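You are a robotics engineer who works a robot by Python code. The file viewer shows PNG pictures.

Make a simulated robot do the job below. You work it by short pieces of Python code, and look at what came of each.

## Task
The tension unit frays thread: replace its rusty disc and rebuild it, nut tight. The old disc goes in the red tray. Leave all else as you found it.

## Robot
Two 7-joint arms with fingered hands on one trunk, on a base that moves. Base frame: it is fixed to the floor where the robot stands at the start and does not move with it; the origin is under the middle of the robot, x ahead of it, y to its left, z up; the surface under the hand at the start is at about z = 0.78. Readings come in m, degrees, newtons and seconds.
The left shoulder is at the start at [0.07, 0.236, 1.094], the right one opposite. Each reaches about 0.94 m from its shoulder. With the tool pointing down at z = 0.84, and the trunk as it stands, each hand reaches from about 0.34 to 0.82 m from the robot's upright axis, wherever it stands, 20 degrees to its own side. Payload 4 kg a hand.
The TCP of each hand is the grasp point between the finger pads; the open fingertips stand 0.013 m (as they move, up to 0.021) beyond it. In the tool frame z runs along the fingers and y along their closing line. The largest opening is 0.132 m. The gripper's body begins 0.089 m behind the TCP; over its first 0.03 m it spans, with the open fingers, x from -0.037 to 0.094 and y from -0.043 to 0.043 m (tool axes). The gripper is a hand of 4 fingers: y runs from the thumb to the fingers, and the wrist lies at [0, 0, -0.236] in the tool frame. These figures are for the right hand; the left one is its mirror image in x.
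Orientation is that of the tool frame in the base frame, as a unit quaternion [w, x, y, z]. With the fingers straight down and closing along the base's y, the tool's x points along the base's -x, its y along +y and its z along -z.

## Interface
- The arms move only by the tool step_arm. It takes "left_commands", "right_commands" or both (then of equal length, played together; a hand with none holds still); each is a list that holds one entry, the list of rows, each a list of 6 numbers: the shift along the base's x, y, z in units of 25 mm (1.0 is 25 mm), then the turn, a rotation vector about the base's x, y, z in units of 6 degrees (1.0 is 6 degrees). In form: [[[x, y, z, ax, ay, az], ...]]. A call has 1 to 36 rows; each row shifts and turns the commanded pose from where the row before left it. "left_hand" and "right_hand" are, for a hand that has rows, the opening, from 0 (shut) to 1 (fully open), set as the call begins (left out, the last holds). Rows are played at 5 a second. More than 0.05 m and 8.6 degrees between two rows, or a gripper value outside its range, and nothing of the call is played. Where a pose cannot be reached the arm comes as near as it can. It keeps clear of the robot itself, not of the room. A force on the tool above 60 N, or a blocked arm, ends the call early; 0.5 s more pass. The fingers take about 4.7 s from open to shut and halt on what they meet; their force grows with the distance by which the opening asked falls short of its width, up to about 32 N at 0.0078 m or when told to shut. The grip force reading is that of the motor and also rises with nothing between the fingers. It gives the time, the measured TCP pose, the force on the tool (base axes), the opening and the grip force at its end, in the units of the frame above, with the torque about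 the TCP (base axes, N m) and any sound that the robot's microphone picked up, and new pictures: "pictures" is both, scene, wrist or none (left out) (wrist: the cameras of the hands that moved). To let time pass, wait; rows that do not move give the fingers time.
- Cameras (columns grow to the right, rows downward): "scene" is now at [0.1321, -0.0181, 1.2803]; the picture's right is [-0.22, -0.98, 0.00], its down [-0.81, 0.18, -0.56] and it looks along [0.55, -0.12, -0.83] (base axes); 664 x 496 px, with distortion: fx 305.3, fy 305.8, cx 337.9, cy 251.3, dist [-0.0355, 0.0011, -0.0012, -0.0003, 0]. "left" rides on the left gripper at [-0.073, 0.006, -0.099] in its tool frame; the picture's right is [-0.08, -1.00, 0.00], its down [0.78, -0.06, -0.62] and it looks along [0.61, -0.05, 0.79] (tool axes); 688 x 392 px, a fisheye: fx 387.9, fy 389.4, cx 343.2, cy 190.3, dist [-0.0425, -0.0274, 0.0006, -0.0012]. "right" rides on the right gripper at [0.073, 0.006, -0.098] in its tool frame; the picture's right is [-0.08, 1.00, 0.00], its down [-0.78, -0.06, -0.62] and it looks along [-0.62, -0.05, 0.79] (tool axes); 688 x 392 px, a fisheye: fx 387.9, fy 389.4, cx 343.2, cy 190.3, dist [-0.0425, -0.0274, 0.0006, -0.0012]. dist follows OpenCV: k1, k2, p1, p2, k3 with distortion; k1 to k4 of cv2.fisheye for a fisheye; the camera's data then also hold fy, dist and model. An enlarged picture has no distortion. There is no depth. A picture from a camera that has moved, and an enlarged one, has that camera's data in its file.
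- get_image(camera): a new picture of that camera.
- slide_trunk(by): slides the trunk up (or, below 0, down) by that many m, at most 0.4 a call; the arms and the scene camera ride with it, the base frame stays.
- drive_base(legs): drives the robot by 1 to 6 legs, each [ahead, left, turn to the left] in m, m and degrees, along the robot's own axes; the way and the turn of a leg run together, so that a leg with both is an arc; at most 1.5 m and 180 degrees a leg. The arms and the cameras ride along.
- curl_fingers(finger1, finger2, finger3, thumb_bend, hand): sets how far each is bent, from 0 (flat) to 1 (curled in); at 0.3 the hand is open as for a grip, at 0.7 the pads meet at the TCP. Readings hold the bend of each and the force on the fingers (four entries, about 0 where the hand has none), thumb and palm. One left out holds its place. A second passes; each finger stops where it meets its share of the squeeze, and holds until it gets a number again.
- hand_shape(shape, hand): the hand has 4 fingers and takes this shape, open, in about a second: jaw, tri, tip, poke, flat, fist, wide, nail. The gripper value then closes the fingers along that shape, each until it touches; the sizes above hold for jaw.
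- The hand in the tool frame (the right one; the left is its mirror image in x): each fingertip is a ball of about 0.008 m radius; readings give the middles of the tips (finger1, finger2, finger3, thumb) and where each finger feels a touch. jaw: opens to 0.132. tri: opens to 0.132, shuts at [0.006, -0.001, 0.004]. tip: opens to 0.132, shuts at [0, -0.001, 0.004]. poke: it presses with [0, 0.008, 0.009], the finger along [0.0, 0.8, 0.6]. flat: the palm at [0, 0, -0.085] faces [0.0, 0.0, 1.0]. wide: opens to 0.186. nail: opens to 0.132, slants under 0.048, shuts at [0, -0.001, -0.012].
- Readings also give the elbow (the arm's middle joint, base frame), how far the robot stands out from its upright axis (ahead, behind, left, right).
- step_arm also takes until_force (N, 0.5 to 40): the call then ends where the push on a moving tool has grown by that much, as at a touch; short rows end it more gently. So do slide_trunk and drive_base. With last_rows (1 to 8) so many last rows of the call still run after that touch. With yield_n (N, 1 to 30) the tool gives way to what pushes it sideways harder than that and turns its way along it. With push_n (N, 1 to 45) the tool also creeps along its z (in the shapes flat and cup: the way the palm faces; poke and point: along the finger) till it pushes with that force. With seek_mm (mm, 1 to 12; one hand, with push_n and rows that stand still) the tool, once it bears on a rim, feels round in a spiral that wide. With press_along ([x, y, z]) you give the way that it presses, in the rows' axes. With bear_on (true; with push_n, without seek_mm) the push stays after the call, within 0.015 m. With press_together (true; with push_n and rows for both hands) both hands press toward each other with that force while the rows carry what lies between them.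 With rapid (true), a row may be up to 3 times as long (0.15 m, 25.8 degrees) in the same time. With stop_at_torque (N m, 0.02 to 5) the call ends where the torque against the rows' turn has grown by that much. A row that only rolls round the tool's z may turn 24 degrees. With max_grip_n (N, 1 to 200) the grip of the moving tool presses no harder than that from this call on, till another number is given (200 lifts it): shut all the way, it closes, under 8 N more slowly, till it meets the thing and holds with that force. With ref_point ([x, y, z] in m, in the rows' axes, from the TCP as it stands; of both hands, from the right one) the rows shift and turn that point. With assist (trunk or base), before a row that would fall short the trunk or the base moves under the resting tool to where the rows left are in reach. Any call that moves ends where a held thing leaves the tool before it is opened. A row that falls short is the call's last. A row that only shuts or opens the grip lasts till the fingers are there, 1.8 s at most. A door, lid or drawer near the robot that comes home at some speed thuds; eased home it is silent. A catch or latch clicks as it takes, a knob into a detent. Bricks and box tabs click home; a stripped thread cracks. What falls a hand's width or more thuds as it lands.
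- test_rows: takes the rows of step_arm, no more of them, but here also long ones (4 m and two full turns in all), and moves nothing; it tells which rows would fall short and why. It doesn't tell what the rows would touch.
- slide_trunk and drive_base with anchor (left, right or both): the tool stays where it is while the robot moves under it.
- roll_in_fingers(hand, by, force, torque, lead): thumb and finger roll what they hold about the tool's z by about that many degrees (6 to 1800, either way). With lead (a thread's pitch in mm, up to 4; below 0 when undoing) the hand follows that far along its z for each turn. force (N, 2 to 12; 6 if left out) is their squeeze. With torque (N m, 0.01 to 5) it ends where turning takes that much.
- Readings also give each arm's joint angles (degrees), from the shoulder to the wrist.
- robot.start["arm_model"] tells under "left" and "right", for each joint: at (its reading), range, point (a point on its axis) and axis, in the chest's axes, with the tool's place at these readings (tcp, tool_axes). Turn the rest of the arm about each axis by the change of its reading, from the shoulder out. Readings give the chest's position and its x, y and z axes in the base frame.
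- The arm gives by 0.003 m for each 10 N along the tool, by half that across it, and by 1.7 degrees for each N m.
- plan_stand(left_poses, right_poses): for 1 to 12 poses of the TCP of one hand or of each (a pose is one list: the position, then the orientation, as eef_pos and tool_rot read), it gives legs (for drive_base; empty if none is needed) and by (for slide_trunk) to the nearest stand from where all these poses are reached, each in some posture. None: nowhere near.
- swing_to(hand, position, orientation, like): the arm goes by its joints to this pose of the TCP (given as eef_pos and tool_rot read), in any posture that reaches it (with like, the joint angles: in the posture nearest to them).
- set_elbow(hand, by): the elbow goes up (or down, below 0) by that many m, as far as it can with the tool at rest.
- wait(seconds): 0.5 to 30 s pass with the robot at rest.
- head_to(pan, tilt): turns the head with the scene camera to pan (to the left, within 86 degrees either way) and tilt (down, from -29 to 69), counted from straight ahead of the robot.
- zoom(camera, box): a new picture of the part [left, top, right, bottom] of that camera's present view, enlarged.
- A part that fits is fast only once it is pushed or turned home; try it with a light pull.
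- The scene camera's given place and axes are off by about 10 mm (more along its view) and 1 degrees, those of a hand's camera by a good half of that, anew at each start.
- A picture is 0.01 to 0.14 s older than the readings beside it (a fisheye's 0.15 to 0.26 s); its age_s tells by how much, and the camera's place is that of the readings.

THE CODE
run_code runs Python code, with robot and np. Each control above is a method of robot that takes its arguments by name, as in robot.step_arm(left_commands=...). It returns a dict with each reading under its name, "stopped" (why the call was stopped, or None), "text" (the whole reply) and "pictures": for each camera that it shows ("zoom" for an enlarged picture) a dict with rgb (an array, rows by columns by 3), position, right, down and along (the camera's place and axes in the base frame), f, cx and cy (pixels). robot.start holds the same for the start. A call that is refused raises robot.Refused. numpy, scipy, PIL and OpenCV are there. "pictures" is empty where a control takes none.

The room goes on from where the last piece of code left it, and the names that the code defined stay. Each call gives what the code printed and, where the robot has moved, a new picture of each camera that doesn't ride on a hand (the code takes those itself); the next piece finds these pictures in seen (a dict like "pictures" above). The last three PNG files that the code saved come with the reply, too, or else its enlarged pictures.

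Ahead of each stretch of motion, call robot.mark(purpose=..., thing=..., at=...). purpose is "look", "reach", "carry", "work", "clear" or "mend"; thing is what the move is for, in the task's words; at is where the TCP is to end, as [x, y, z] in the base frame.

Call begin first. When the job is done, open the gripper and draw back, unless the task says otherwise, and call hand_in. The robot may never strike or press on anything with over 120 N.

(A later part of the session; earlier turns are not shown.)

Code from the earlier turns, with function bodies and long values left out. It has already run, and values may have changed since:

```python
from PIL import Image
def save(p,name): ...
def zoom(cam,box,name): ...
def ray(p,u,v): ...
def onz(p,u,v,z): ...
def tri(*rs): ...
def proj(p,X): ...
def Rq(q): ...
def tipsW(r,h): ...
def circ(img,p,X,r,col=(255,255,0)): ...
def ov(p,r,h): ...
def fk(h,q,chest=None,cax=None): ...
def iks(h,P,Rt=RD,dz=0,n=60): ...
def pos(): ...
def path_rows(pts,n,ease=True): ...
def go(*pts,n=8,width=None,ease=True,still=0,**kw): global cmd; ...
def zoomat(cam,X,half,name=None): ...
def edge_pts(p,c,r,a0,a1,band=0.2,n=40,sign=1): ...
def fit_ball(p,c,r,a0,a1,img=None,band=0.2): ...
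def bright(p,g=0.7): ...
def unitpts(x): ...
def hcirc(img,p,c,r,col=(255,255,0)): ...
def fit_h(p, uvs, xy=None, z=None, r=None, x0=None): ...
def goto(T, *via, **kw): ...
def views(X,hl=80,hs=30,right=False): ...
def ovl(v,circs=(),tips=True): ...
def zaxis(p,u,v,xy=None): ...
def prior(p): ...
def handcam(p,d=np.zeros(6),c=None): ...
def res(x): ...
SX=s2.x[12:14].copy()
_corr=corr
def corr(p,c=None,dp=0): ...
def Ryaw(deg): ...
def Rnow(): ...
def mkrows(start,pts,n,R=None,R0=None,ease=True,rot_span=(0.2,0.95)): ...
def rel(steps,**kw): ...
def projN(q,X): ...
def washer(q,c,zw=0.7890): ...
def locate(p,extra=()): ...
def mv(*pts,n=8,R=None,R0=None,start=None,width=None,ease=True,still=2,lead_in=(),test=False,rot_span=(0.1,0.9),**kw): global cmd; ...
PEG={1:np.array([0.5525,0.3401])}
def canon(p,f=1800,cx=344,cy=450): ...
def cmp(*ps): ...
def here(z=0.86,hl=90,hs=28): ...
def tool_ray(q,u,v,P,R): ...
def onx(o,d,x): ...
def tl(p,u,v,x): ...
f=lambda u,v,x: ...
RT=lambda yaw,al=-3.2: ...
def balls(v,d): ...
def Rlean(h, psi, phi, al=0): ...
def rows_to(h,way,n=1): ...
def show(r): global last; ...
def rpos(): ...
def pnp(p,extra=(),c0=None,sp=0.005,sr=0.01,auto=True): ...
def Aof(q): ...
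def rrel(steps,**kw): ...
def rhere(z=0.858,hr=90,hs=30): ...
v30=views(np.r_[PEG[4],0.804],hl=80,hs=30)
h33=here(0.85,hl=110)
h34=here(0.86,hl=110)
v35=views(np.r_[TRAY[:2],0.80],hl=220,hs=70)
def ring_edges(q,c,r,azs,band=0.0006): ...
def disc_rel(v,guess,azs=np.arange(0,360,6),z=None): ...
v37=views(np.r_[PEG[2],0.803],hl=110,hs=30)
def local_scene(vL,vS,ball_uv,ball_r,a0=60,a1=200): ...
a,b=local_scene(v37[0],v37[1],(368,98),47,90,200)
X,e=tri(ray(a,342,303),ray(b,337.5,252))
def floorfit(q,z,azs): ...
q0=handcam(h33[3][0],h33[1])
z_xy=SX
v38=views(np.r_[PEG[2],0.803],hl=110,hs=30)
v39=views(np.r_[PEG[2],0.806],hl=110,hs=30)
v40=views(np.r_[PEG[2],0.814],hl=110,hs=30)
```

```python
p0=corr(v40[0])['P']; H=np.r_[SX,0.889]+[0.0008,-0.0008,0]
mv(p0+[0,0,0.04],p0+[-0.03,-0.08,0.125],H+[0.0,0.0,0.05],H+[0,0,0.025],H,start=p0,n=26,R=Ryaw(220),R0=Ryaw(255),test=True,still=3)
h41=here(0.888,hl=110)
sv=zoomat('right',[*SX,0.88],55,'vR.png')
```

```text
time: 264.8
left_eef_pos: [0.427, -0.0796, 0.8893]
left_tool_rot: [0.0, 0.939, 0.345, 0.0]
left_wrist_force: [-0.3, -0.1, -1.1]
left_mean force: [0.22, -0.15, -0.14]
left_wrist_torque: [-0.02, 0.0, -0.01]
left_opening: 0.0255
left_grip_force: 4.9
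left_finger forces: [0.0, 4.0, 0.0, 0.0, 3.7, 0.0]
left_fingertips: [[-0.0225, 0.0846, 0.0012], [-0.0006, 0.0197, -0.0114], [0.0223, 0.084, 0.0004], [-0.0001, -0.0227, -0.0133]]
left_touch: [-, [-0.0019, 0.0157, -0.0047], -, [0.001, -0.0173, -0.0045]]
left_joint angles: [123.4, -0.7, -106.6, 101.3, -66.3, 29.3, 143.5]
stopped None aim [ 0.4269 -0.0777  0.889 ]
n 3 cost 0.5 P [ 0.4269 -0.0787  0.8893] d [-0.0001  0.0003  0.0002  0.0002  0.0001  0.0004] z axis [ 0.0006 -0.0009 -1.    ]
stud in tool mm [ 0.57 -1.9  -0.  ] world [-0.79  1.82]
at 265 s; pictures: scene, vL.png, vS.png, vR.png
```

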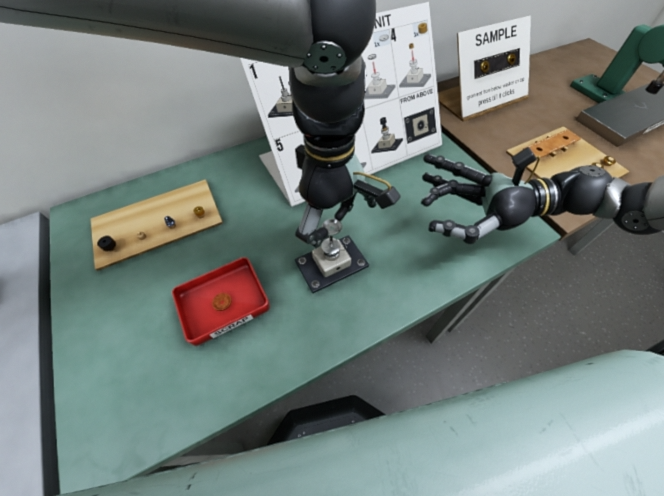

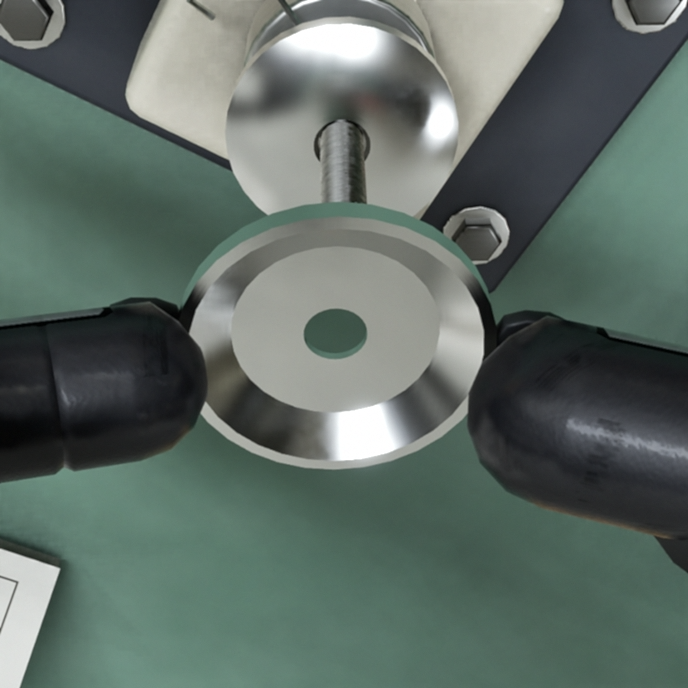

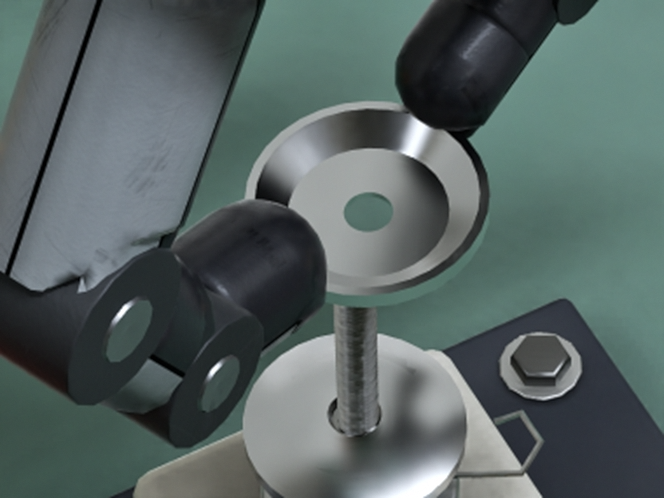

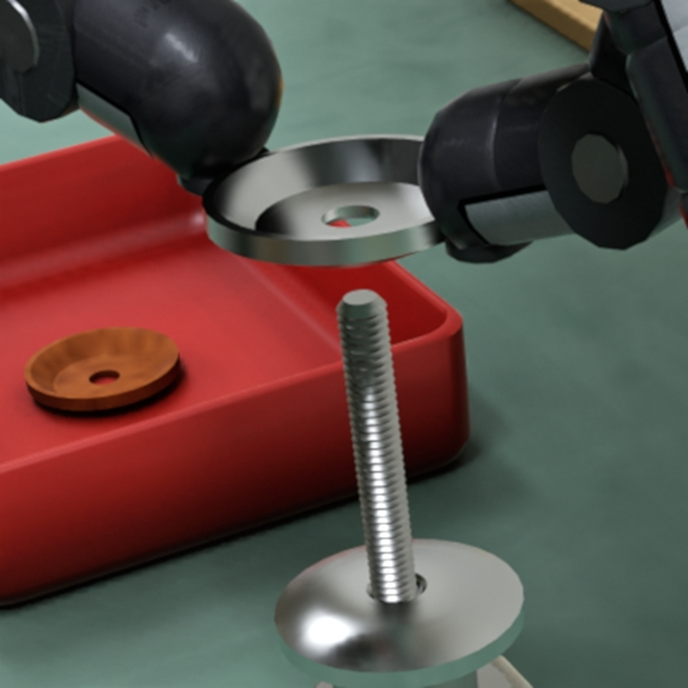

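```python
def lateral(obs,z=0.885):
    # obs: (picture, pixel on the stud's axis, pixel of the part's middle) -> shift that the part needs, mm
    N=[];B=[]
    for p,us,uh in obs:
        q=corr(p); o,ds=ray(q,*us); _,dh=ray(q,*uh); n=np.cross(ds,[0,0,1]);n/=np.linalg.norm(n)
        N.append(n[:2]);B.append(-(dh@n)*np.linalg.norm(np.r_[SX,z]-o)*1000)
    x=np.linalg.lstsq(np.array(N),np.array(B),rcond=None)[0]; print('shift',x.round(2),'resid',(np.array(N)@x-B).round(2)); return x
dl=lateral([(sv,(361,298),(350.5,215.5)),(h41[3][1],(357,315),(368,211)),(h41[3][0],(344,198),(335.5,333.5))])
print(tri(ray(handcam(h41[3][0],h41[1]),335.5,333.5),ray(corr(h41[3][1]),368,211)))
rel([(dl[0]*.6,dl[1]*.6,-2.5),(dl[0]*.4,dl[1]*.4,-2.5),(0,0,-1.5),(0,0,0),(0,0,0)])
h42=here(0.884,hl=110)
sv=zoomat('right',[*SX,0.88],55,'vR.png')
```

```text
shift [0.14 2.01] resid [-0.14 -0.11  0.17]
(array([ 0.426 , -0.0791,  0.8921]), [8.064629304368139e-05, 8.064629304357985e-05])
time: 265.9
left_eef_pos: [0.4273, -0.0749, 0.8828]
left_tool_rot: [0.0, 0.939, 0.345, 0.0]
left_wrist_force: [0.9, -0.2, -0.5]
left_mean force: [0.16, 0.27, -0.32]
left_wrist_torque: [0.0, -0.01, 0.01]
left_opening: 0.0255
left_grip_force: 4.9
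left_finger forces: [0.0, 4.0, 0.0, 0.1, 3.7, 0.0]
left_fingertips: [[-0.0225, 0.0846, 0.0012], [-0.0006, 0.0197, -0.0114], [0.0223, 0.084, 0.0004], [-0.0001, -0.0227, -0.0133]]
left_touch: [-, [-0.0019, 0.0157, -0.005], -, [0.0005, -0.0169, -0.004]]
left_joint angles: [122.8, -0.3, -107.0, 101.9, -66.1, 28.3, 143.6]
stopped None
n 3 cost 2.0 P [ 0.427  -0.0757  0.8829] d [ 0.0001 -0.0009  0.0004 -0.0005  0.      0.0004] z axis [ 0.0001 -0.0015 -1.    ]
stud in tool mm [-1.43  0.33  0.  ] world [-0.88 -1.18]
at 266 s; pictures: scene, vL.png, vS.png, vR.png
```

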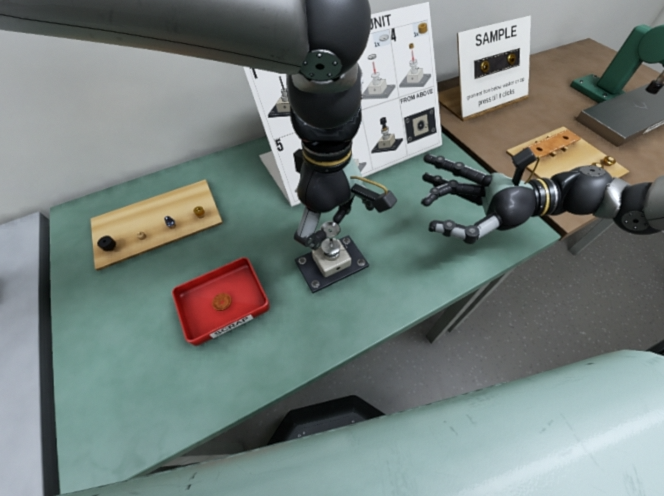

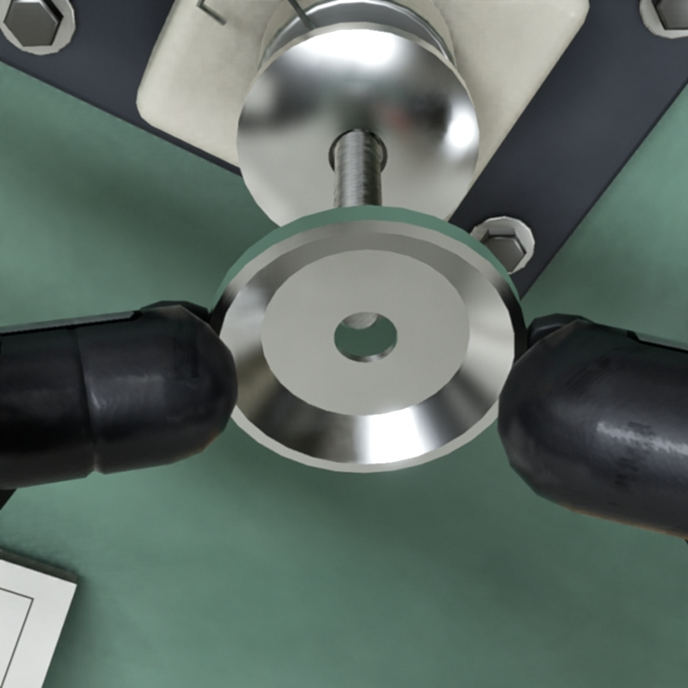

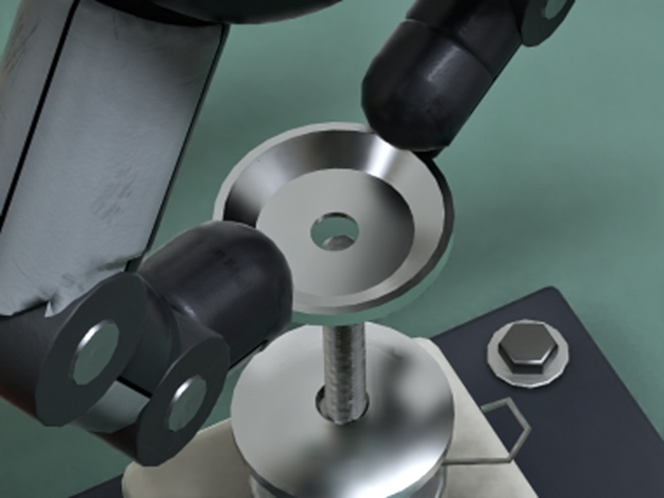

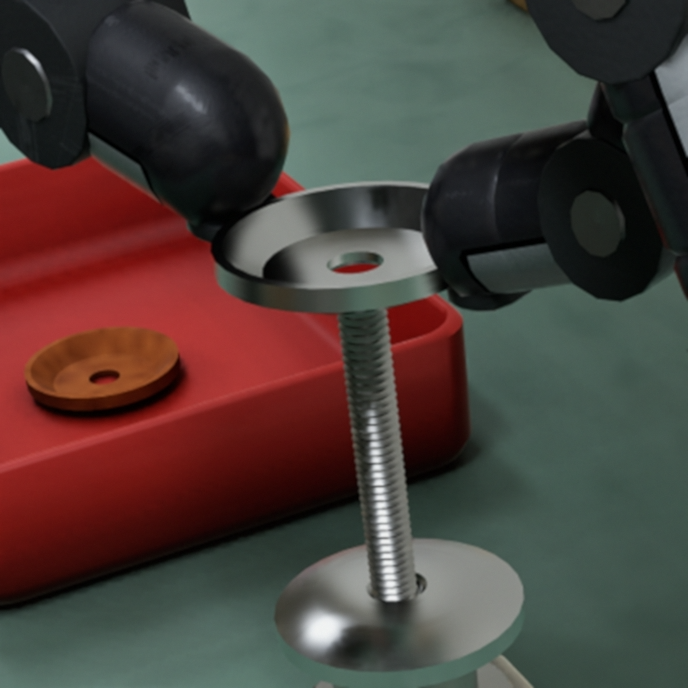

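```python
dl=lateral([(sv,(361,298),(355.5,262)),(h42[3][1],(343.5,328),(334.5,231.5)),(h42[3][0],(358,203),(366,337))])
rel([(dl[0],dl[1],-1),(0,0,-1),(0,0,-1.2),(0,0,-1.2),(0,0,-1.5),(0,0,-1.5),(0,0,-2),(0,0,-2),(0,0,0)],until_force=2)
h43=here(0.875,hl=110)
sv=zoomat('right',[*SX,0.868],55,'vR.png')
```

```text
shift [ 0.07 -0.89] resid [-0. -0.  0.]
time: 267.9
left_eef_pos: [0.4278, -0.0779, 0.871]
left_tool_rot: [0.0, 0.939, 0.345, 0.0]
left_wrist_force: [-1.4, 0.6, -0.6]
left_wrist_torque: [0.01, 0.0, -0.02]
left_opening: 0.0255
left_grip_force: 5.3
left_finger forces: [0.0, 4.4, 0.0, 0.0, 4.1, 0.0]
left_fingertips: [[-0.0225, 0.0846, 0.0012], [-0.0006, 0.0197, -0.0114], [0.0223, 0.084, 0.0004], [-0.0001, -0.0227, -0.0133]]
left_touch: [-, [-0.0014, 0.016, -0.0054], -, [0.0007, -0.0169, -0.004]]
left_joint angles: [121.5, -0.8, -107.6, 101.8, -65.6, 27.0, 143.8]
stopped None
n 3 cost 1.4 P [ 0.4275 -0.0771  0.8718] d [0.0001 0.0006 0.0006 0.0003 0.0001 0.0004] z axis [ 0.0006 -0.0006 -1.    ]
stud in tool mm [-0.89 -1.02 -0.  ] world [-1.34  0.2 ]
at 268 s; pictures: scene, vL.png, vS.png, vR.png
```

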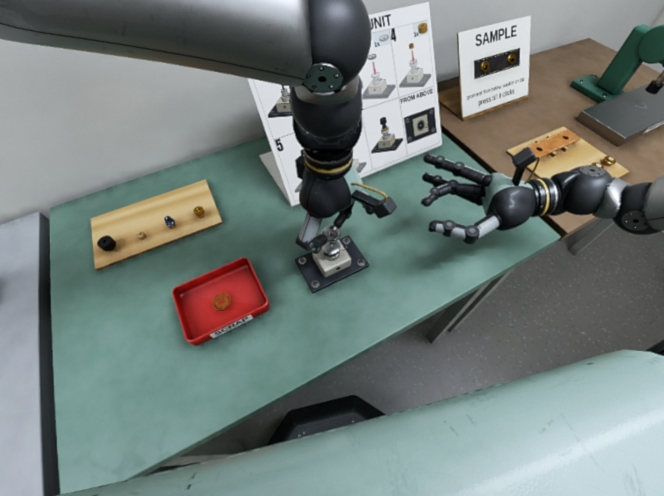

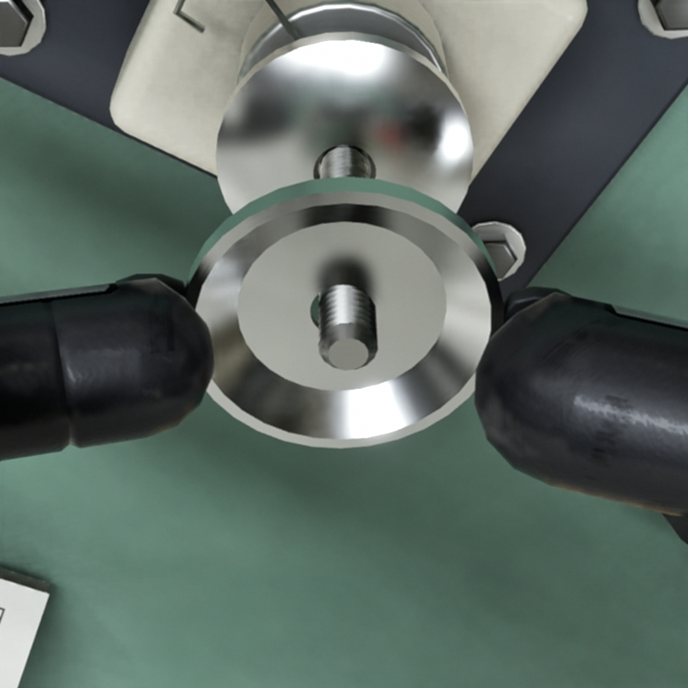

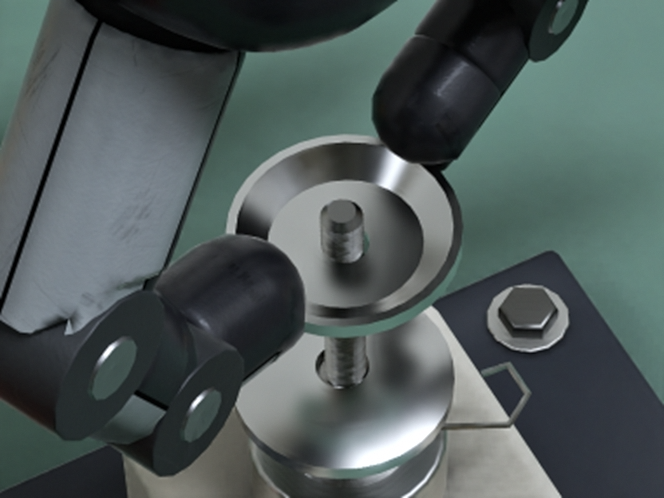

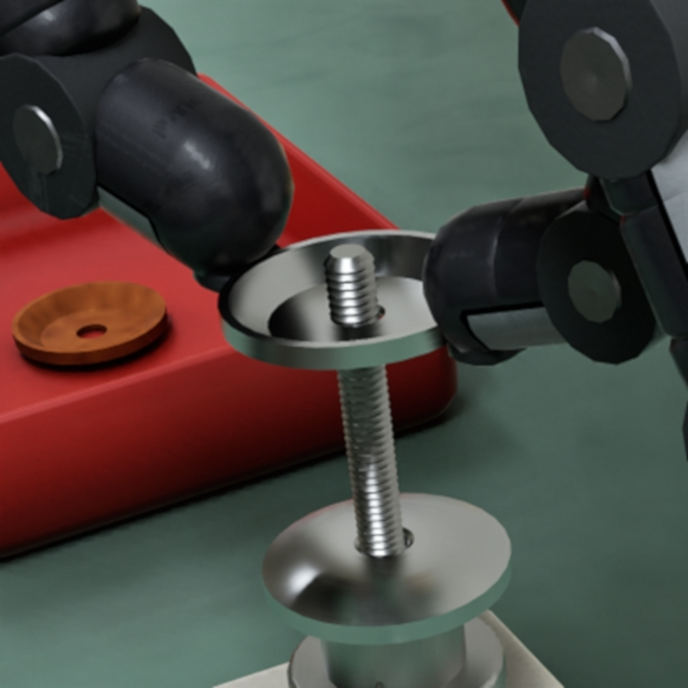

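```python
rel([(-0.4,0.3,-2.5),(-0.1,0.2,-4),(0,0.1,-5),(0,0.1,-5),(0,0,-4),(0,0,-3),(0,0,-2.5),(0,0,-1.5),(0,0,-1.2),(0,0,-1),(0,0,-0.8)],until_force=3)
h44=here(0.85,hl=110)
sv=zoomat('right',[*SX,0.853],50,'vR.png')
```

```text
time: 270.6
left_eef_pos: [0.4276, -0.0761, 0.8425]
left_tool_rot: [0.0, 0.939, 0.345, 0.0]
left_wrist_force: [-1.0, 0.1, 0.2]
left_wrist_torque: [-0.04, 0.03, 0.0]
left_opening: 0.0249
left_grip_force: 5.2
left_finger forces: [0.1, 8.1, 0.1, 0.0, 5.0, 0.0]
left_fingertips: [[-0.0231, 0.0794, 0.0037], [0.0001, 0.0199, -0.0103], [0.0229, 0.0796, 0.0036], [-0.0001, -0.0227, -0.0133]]
left_touch: [-, [-0.0008, 0.0153, -0.0048], -, [0.0009, -0.0177, -0.0046]]
left_joint angles: [118.4, -1.3, -109.1, 102.0, -64.6, 23.5, 144.1]
stopped in row 11 (left hand): the force on the tool changed by as much as was asked; the commanded pose now lies on the row's line, as far along as the tool got
stopped stopped in row 11 (left hand): the force on the tool changed by as much as was asked; the commanded pose now lies on the row's line, as far along as the tool got
n 3 cost 0.9 P [ 0.4279 -0.0764  0.843 ] d [ 0.0005 -0.0001  0.0002 -0.      0.      0.0005] z axis [ 0.0004 -0.0009 -1.    ]
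stud in tool mm [-1.69 -0.81 -0.  ] world [-1.81 -0.48]
at 271 s; pictures: scene, vL.png, vS.png, vR.png
```

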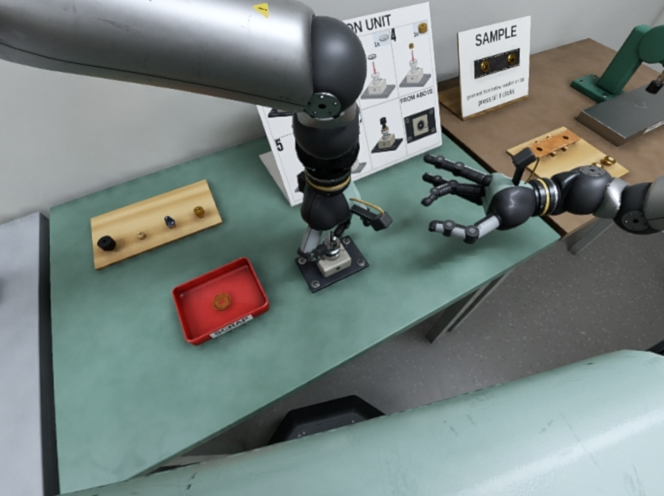

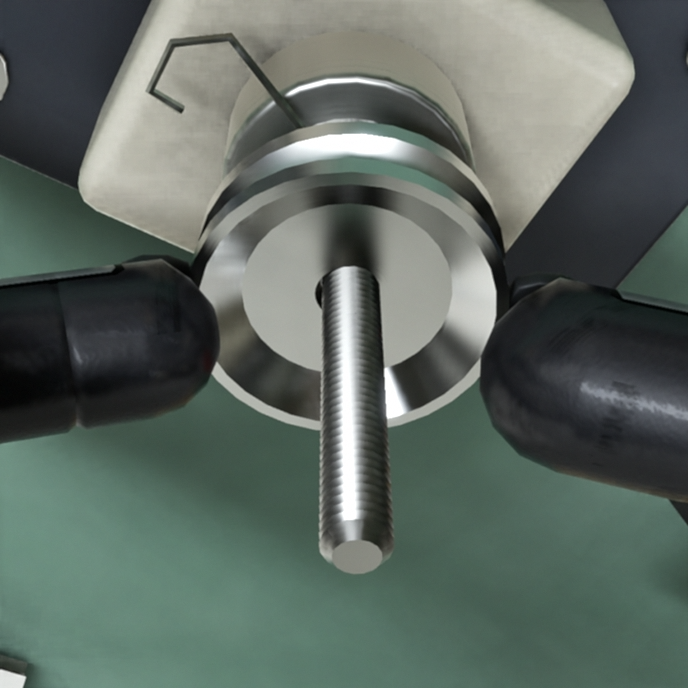

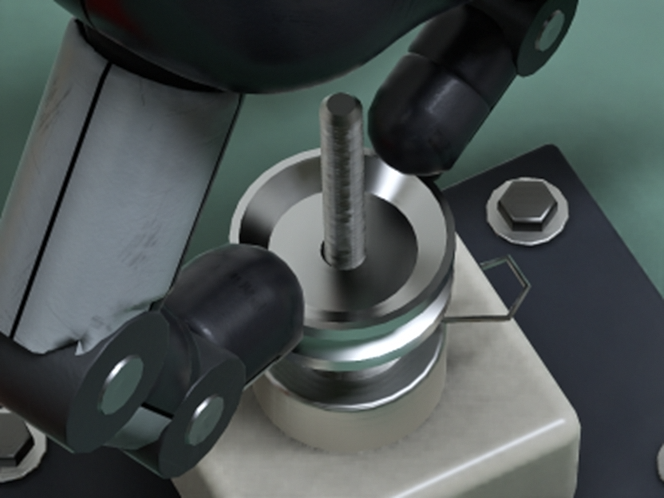

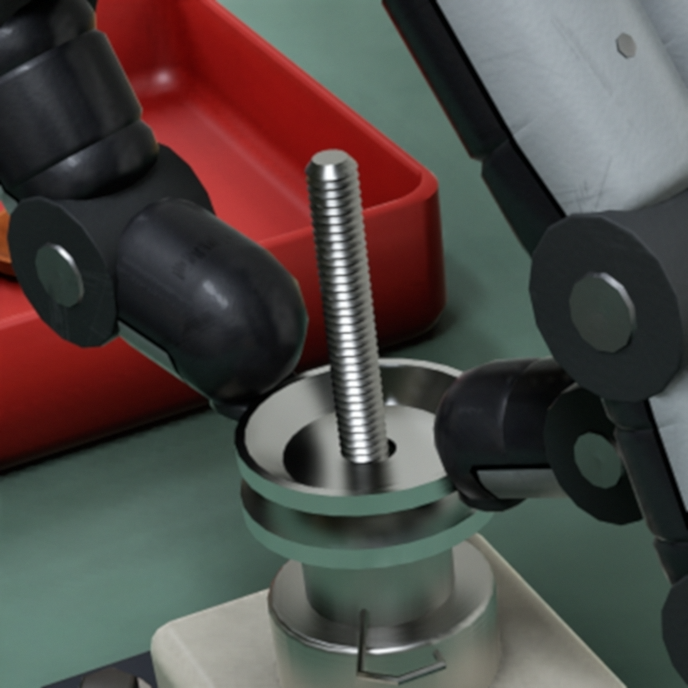

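```python
robot.mark(purpose='clear',thing='new disc',at=[float(SX[0]),float(SX[1]),0.893])
mv(pos()+[0,0,0.05],n=6,lead_in=[(0,0,0),(0,0,0),(0,0,0)],width=0.036,still=0)
robot.mark(purpose='reach',thing='brass sleeve',at=[float(PEG[4][0]),float(PEG[4][1]),0.800])
PEG[4]=np.array([0.5977,0.1657])
p0=pos(); H=np.r_[PEG[4],0.808]+[0.0005,0.0,0.001]
mv(p0+[0.01,0.02,0.02],H+[0,0,0.075],H+[0,0,0.035],H,n=20,R=Ryaw(255),R0=Ryaw(220),test=True,width=0.025)
v45=views(np.r_[PEG[4],0.806],hl=100,hs=30); print(corr(v45[0])['P'])
```

```text
time: 273.8
left_eef_pos: [0.4274, -0.0776, 0.8925]
left_tool_rot: [0.0, 0.939, 0.345, 0.0]
left_wrist_force: [0.5, 0.3, 0.1]
left_wrist_torque: [0.02, -0.02, 0.01]
left_opening: 0.0353
left_grip_force: 0.1
left_finger forces: [0.0, 0.0, 0.1, 0.0, 0.1, 0.0]
left_fingertips: [[-0.023, 0.1004, -0.0116], [0.0003, 0.0259, -0.0097], [0.0228, 0.102, -0.012], [0.0005, -0.0272, -0.013]]
left_joint angles: [122.8, -0.1, -105.3, 101.1, -68.2, 28.9, 142.8]
stopped None aim [ 0.4276 -0.0761  0.8925]
time: 278.3
left_eef_pos: [0.5982, 0.1671, 0.8099]
left_tool_rot: [-0.001, 0.792, 0.611, -0.001]
left_wrist_force: [-0.2, -1.0, -0.1]
left_mean force: [-0.08, -0.28, 0.01]
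left_wrist_torque: [0.0, 0.0, -0.04]
left_opening: 0.0248
left_grip_force: 0.0
left_finger forces: [0.0, 0.1, 0.1, 0.1, 0.1, 0.0]
left_fingertips: [[-0.0229, 0.1032, -0.0115], [-0.0009, 0.0201, -0.0105], [0.0237, 0.1025, -0.0115], [-0.0004, -0.0223, -0.0123]]
left_joint angles: [113.8, 22.3, -124.9, 85.7, -66.3, 23.7, 136.8]
stopped None aim [0.5982 0.1657 0.809 ]
[0.5978 0.1672 0.8101]
at 278 s; pictures: scene, vL.png, vS.png
```

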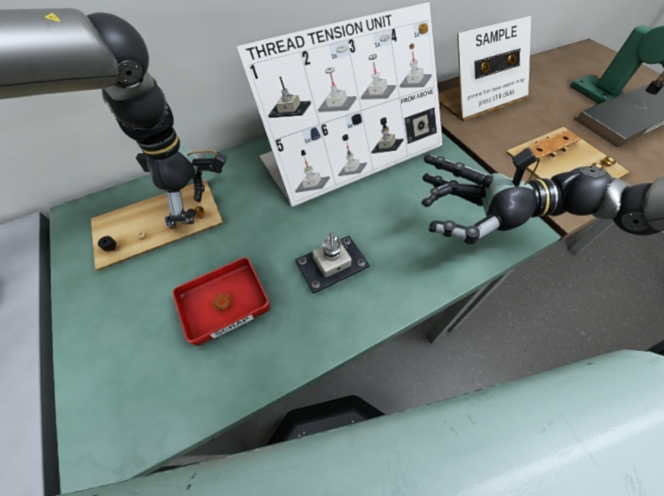

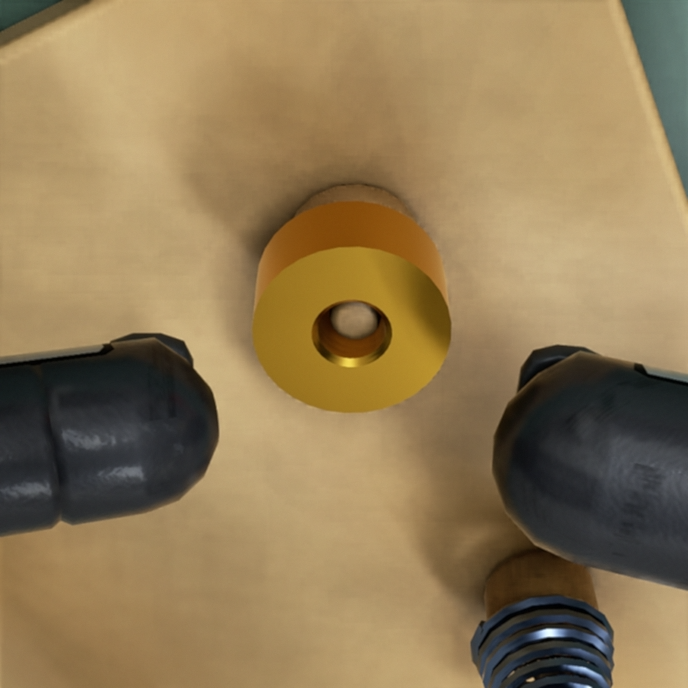

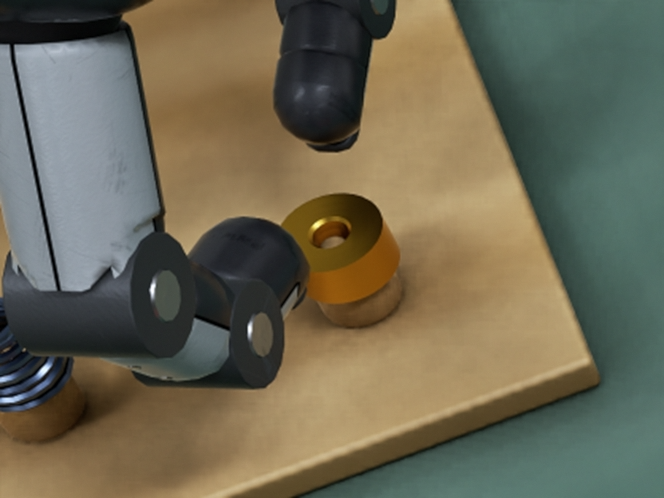

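```python
a,b=local_scene(v45[0],v45[1],(317,102),43,80,200)
X,e=tri(ray(a,352,334),ray(b,330,232)); print('top',X,e,a['R'].T@(X-a['P'])*1000, onz(a,352,334,0.8072))
Xs=0.5*(X+onz(a,352,334,0.8072)); assert abs(X[2]-0.8072)<0.002
dl=(Xs-a['R']@[0,-0.0007,-0.0075]-a['P'])*1000+[-0.6,0.1,0]; print(dl)
rel([dl*0.2,dl*0.33,dl*0.3,dl*0.17,(0,0,0)])
rel([(0,0,0)]*4,width=0,max_grip_n=12)
v46=views(np.r_[PEG[4],0.806],hl=100,hs=30)
robot.mark(purpose='carry',thing='brass sleeve onto the stud',at=[float(SX[0]),float(SX[1]),0.848])
rel([(0,0,1),(0,0,1.5),(0,0,2),(0,0,0)])
v47=views(np.r_[PEG[4],0.809],hl=100,hs=30)
cmp(v30[0],v46[0],v47[0])
```

```text
ball [0.6174 0.1621 0.8214] 0.007668347250046516 0.010421711782594314 dp [-0.0004  0.0011 -0.    ]
top [0.5983 0.1676 0.8053] [0.0007138408097883806, 0.0007138408097882049] [0.4567 0.3951 4.8168] [0.5978 0.1655 0.8072]
[  0.319   -0.7677 -11.3621]
time: 279.4
left_eef_pos: [0.5978, 0.1661, 0.7989]
left_tool_rot: [-0.001, 0.792, 0.611, -0.001]
left_wrist_force: [0.2, 0.8, 0.0]
left_wrist_torque: [-0.02, 0.04, 0.04]
left_opening: 0.0248
left_grip_force: 0.0
left_finger forces: [0.0, 0.0, 0.0, 0.0, 0.0, 0.0]
left_fingertips: [[-0.0229, 0.1032, -0.0115], [-0.0009, 0.0201, -0.0105], [0.0237, 0.1025, -0.0115], [-0.0004, -0.0223, -0.0123]]
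left_joint angles: [112.5, 22.2, -124.9, 85.4, -65.7, 22.7, 137.0]
stopped None
time: 281.3
left_eef_pos: [0.5977, 0.1661, 0.8005]
left_tool_rot: [-0.001, 0.792, 0.611, -0.001]
left_wrist_force: [0.1, 0.5, 2.6]
left_mean force: [0.28, -0.06, 1.21]
left_wrist_torque: [0.0, -0.01, 0.03]
left_opening: 0.0117
left_grip_force: 11.1
left_finger forces: [0.1, 8.2, 0.1, 0.0, 7.6, 0.1]
left_fingertips: [[-0.0225, 0.0889, -0.0018], [0.0001, 0.0133, -0.0114], [0.0229, 0.0886, -0.002], [-0.0004, -0.0156, -0.0126]]
left_touch: [-, [-0.0007, 0.0078, -0.0044], -, [-0.0019, -0.01, -0.0045]]
left_joint angles: [112.6, 22.2, -124.9, 85.4, -65.7, 22.8, 137.0]
stopped None
time: 282.5
left_eef_pos: [0.5975, 0.1663, 0.802]
left_tool_rot: [-0.001, 0.791, 0.612, -0.001]
left_wrist_force: [0.9, -0.2, -0.2]
left_wrist_torque: [0.0, -0.02, 0.0]
left_opening: 0.0101
left_grip_force: 12.0
left_finger forces: [0.0, 10.2, 0.1, 0.0, 10.1, 0.1]
left_fingertips: [[-0.0227, 0.0787, 0.0031], [0.0001, 0.0133, -0.0114], [0.0237, 0.0777, 0.0036], [-0.0008, -0.0157, -0.0121]]
left_touch: [-, [-0.0014, 0.0078, -0.0043], -, [-0.0009, -0.0095, -0.0036]]
left_joint angles: [112.9, 22.1, -124.8, 85.5, -66.0, 23.0, 137.0]
stopped None
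at 283 s; pictures: scene, vL.png, vS.png, cmp.png
```

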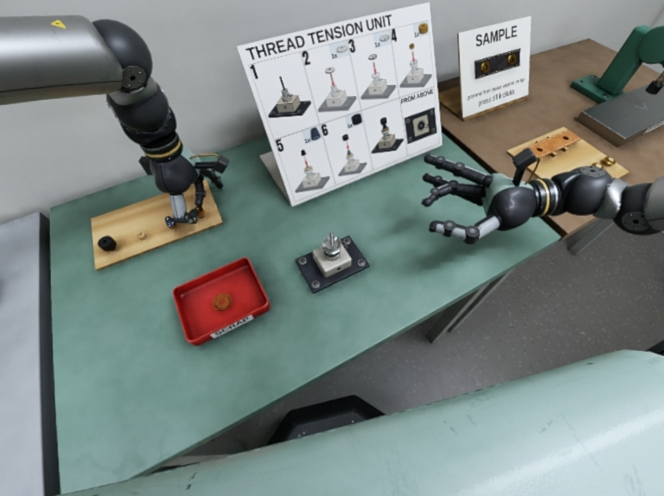

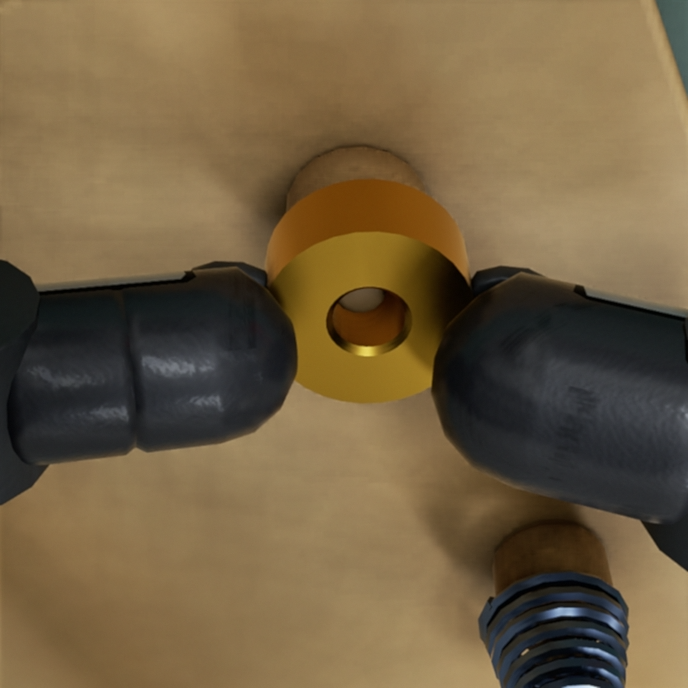

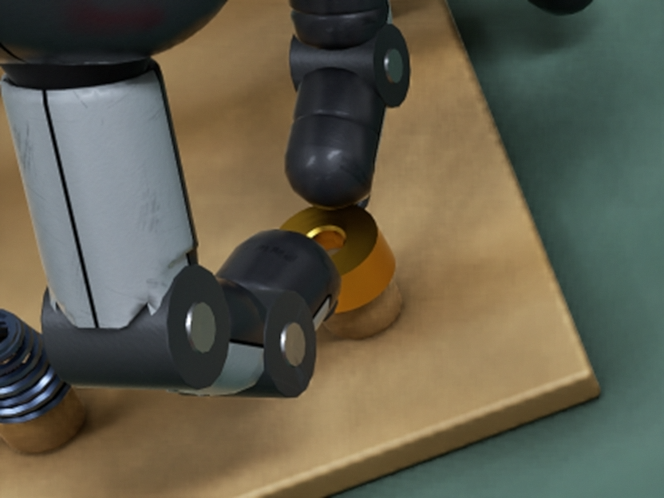

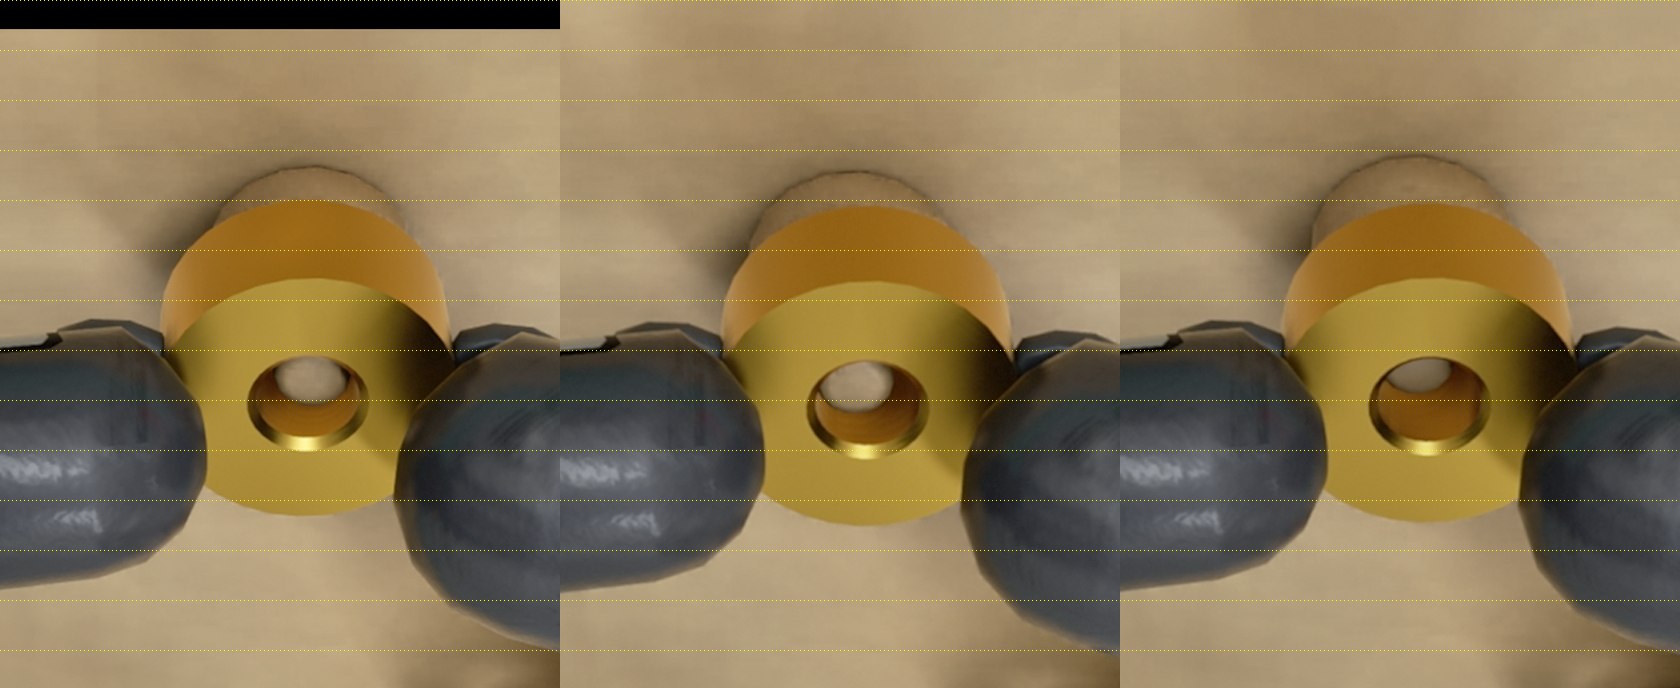

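```python
p0=corr(v47[0])['P']+[0,0,0.001]; H=np.r_[SX,0.892]+[0.0008,-0.0003,0]
mv(p0+[0,0,0.04],p0+[-0.03,-0.05,0.13],H+[0.0,0.0,0.05],H+[0,0,0.025],H,start=p0,lead_in=[(0,0,2),(0,0,3),(0,0,4)],n=24,R=Ryaw(220),R0=Ryaw(255),test=True,still=3)
h48=here(0.888,hl=100)
sv=zoomat('right',[*SX,0.88],55,'vR.png')
```

```text
time: 288.6
left_eef_pos: [0.4293, -0.0762, 0.8904]
left_tool_rot: [-0.002, 0.938, 0.348, -0.001]
left_wrist_force: [-0.2, 0.2, -0.7]
left_mean force: [-0.04, -0.18, -0.29]
left_wrist_torque: [-0.03, 0.0, -0.04]
left_opening: 0.0101
left_grip_force: 12.0
left_finger forces: [0.1, 10.1, 0.0, 0.1, 10.4, 0.0]
left_fingertips: [[-0.0236, 0.0781, 0.0041], [0.0001, 0.0133, -0.0114], [0.0226, 0.0772, 0.0035], [-0.0008, -0.0157, -0.0121]]
left_touch: [-, [-0.0009, 0.0081, -0.0042], -, [-0.0009, -0.0097, -0.0036]]
left_joint angles: [124.2, -0.6, -107.5, 101.3, -65.5, 30.2, 143.7]
stopped None aim [ 0.4269 -0.0772  0.892 ]
n 4 cost 1.6 P [ 0.428  -0.0765  0.8909] d [-0.0005 -0.0005  0.0004 -0.0003  0.0004  0.0004] z axis [-0.0037  0.0014 -1.    ]
stud in tool mm [-1.65 -0.93  0.01] world [-1.85 -0.37]
at 289 s; pictures: scene, vL.png, vS.png, vR.png
```

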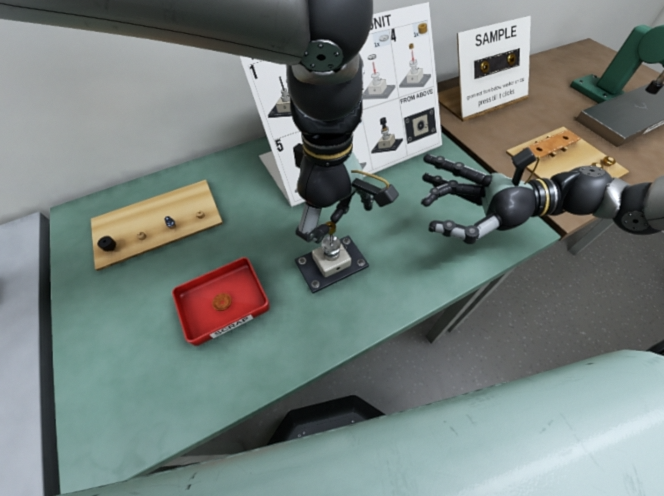

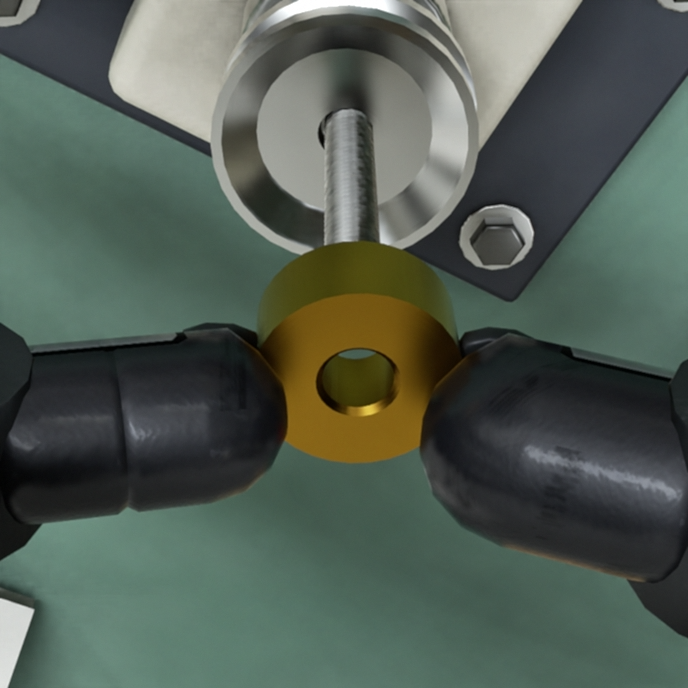

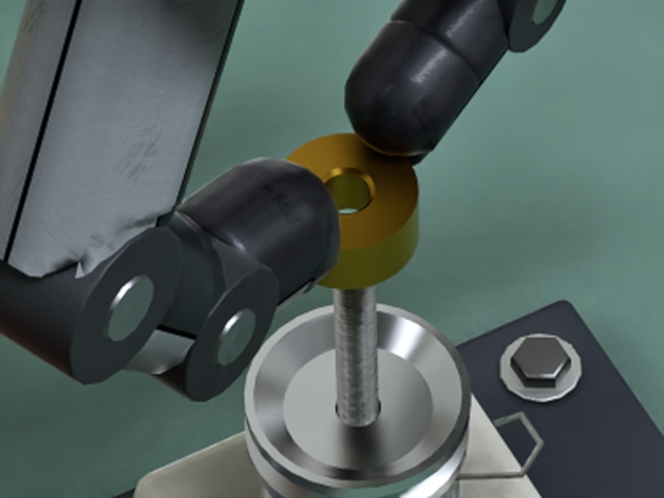

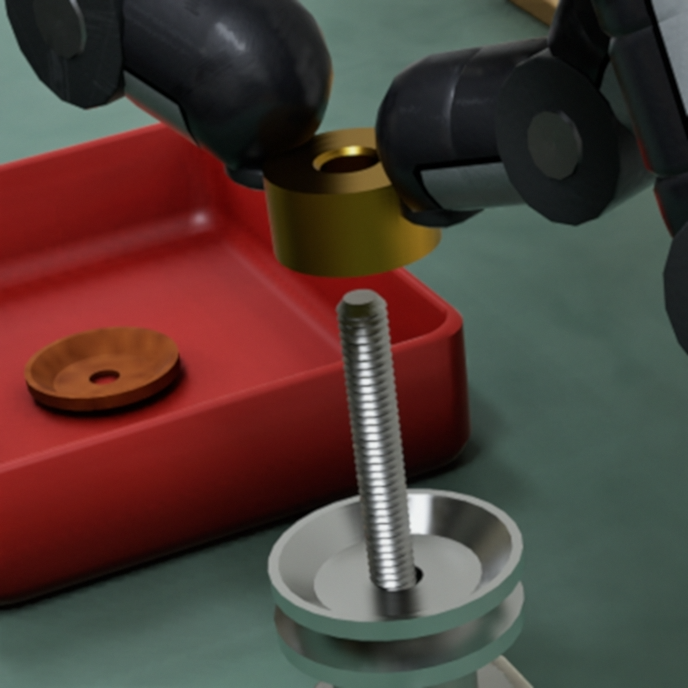

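```python
dl=lateral([(sv,(361,298),(356.5,240)),(h48[3][1],(355,295),(349,189)),(h48[3][0],(352,238),(359,382))])
assert np.linalg.norm(dl)<1.5
rel([(dl[0]*.7,dl[1]*.7,-1.8),(dl[0]*.3,dl[1]*.3,-1.8),(0,0,-1.5),(0,0,-1.2),(0,0,-1.2),(0,0,-1.5),(0,0,-2),(0,0,-2.5),(0,0,-2.5),(0,0,-2),(0,0,0),(0,0,0)],until_force=3)
h49=here(0.877,hl=100)
sv=zoomat('right',[*SX,0.868],55,'vR.png')
```

```text
shift [-0.23 -0.44] resid [ 0.07  0.05 -0.09]
time: 291.2
left_eef_pos: [0.4269, -0.0765, 0.8748]
left_tool_rot: [-0.002, 0.938, 0.348, -0.001]
left_wrist_force: [-0.7, -0.1, -0.3]
left_mean force: [0.5, -0.2, -0.07]
left_wrist_torque: [0.01, 0.0, -0.01]
left_opening: 0.01
left_grip_force: 12.7
left_finger forces: [0.0, 10.2, 0.1, 0.0, 10.5, 0.1]
left_fingertips: [[-0.0236, 0.0781, 0.0041], [0.0001, 0.0133, -0.0114], [0.0226, 0.0772, 0.0035], [-0.0008, -0.0157, -0.0121]]
left_touch: [-, [-0.0008, 0.0084, -0.0038], -, [-0.0009, -0.0098, -0.004]]
left_joint angles: [122.4, -1.0, -108.2, 101.7, -64.8, 28.1, 144.3]
stopped None
n 4 cost 0.8 P [ 0.4267 -0.077   0.8744] d [-0.0001 -0.0003 -0.0002 -0.0003  0.0002  0.0004] z axis [-0.0039  0.0018 -1.    ]
stud in tool mm [-0.41 -0.47  0.  ] world [-0.62  0.09]
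at 291 s; pictures: scene, vL.png, vS.png, vR.png
```

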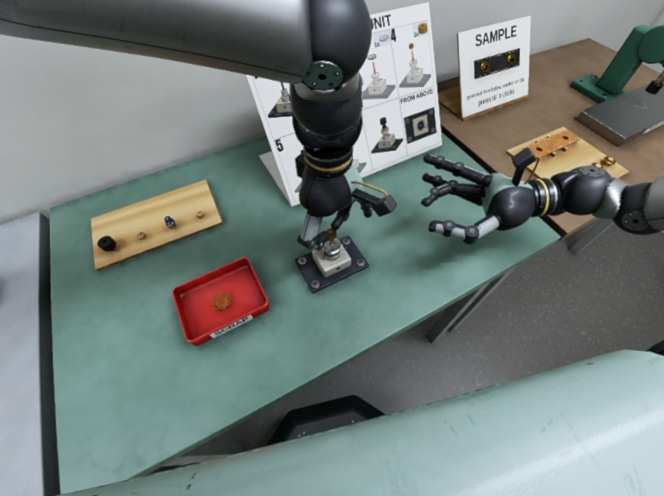

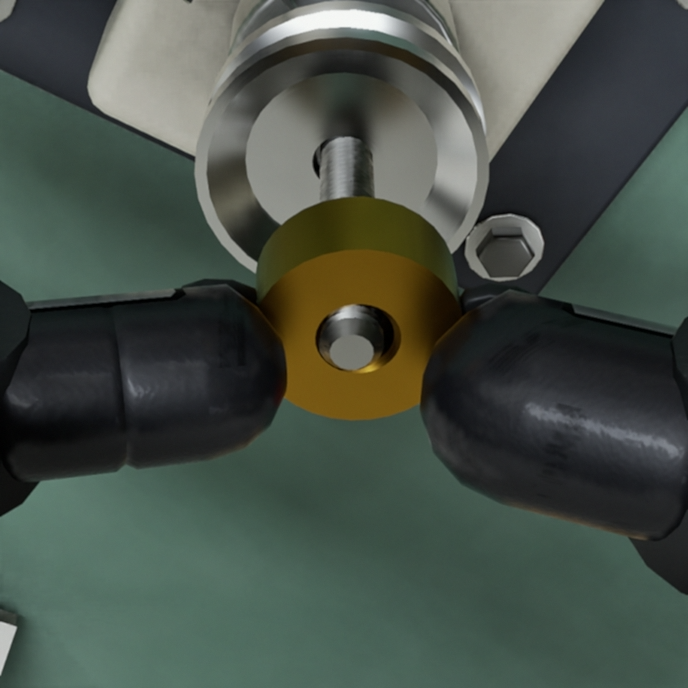

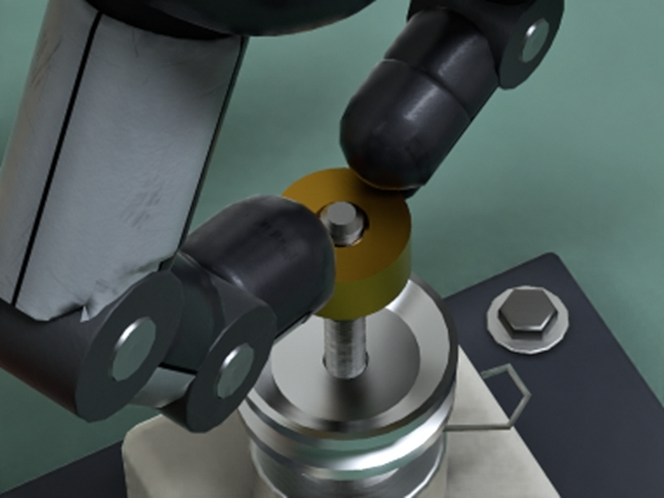

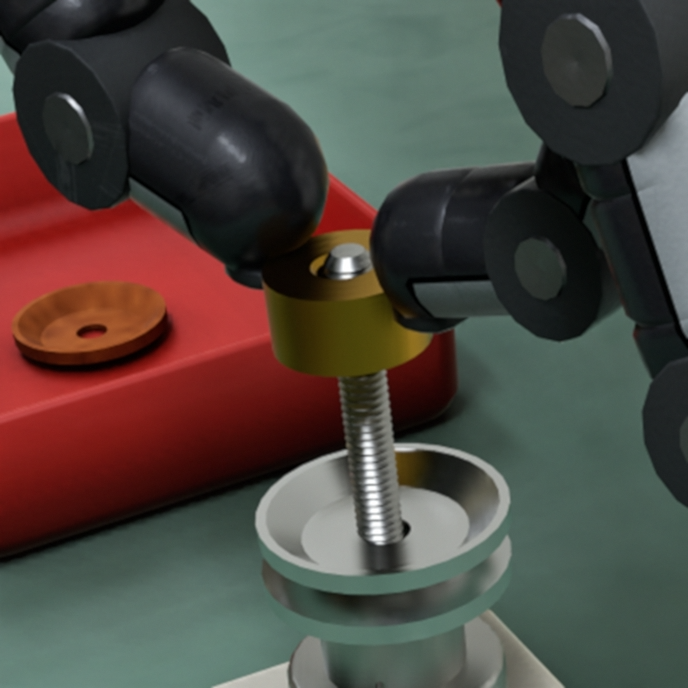

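```python
rel([(0.2,-0.15,-2.5),(0.1,-0.05,-4),(0,0,-5),(0,0,-4.5),(0,0,-3.5),(0,0,-2.5),(0,0,-2),(0,0,-1.5),(0,0,-1),(0,0,-0.8),(0,0,-0.7)],until_force=3)
h50=here(0.856,hl=100)
sv=zoomat('right',[*SX,0.856],50,'vR.png')
```

```text
time: 293.8
left_eef_pos: [0.4276, -0.0771, 0.8488]
left_tool_rot: [0.0, 0.939, 0.344, -0.001]
left_wrist_force: [0.4, 0.4, 0.5]
left_wrist_torque: [0.02, -0.01, 0.0]
left_opening: 0.01
left_grip_force: 11.8
left_finger forces: [0.0, 10.3, 0.0, 0.1, 10.6, 0.0]
left_fingertips: [[-0.0236, 0.0781, 0.0041], [0.0001, 0.0133, -0.0114], [0.0226, 0.0772, 0.0035], [-0.0008, -0.0157, -0.0121]]
left_touch: [-, [-0.0013, 0.0076, -0.0031], -, [-0.0011, -0.01, -0.0035]]
left_joint angles: [119.6, -1.6, -109.5, 102.0, -63.9, 24.8, 144.5]
stopped in row 10 (left hand): the force on the tool changed by as much as was asked; the commanded pose now lies on the row's line, as far along as the tool got
stopped stopped in row 10 (left hand): the force on the tool changed by as much as was asked; the commanded pose now lies on the row's line, as far along as the tool got
n 3 cost 1.5 P [ 0.4276 -0.0768  0.8486] d [0.0001 0.0004 0.0002 0.     0.     0.0012] z axis [-0.0016  0.0014 -1.    ]
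stud in tool mm [-1.18 -0.87  0.  ] world [-1.46 -0.1 ]
at 294 s; pictures: scene, vL.png, vS.png, vR.png
```

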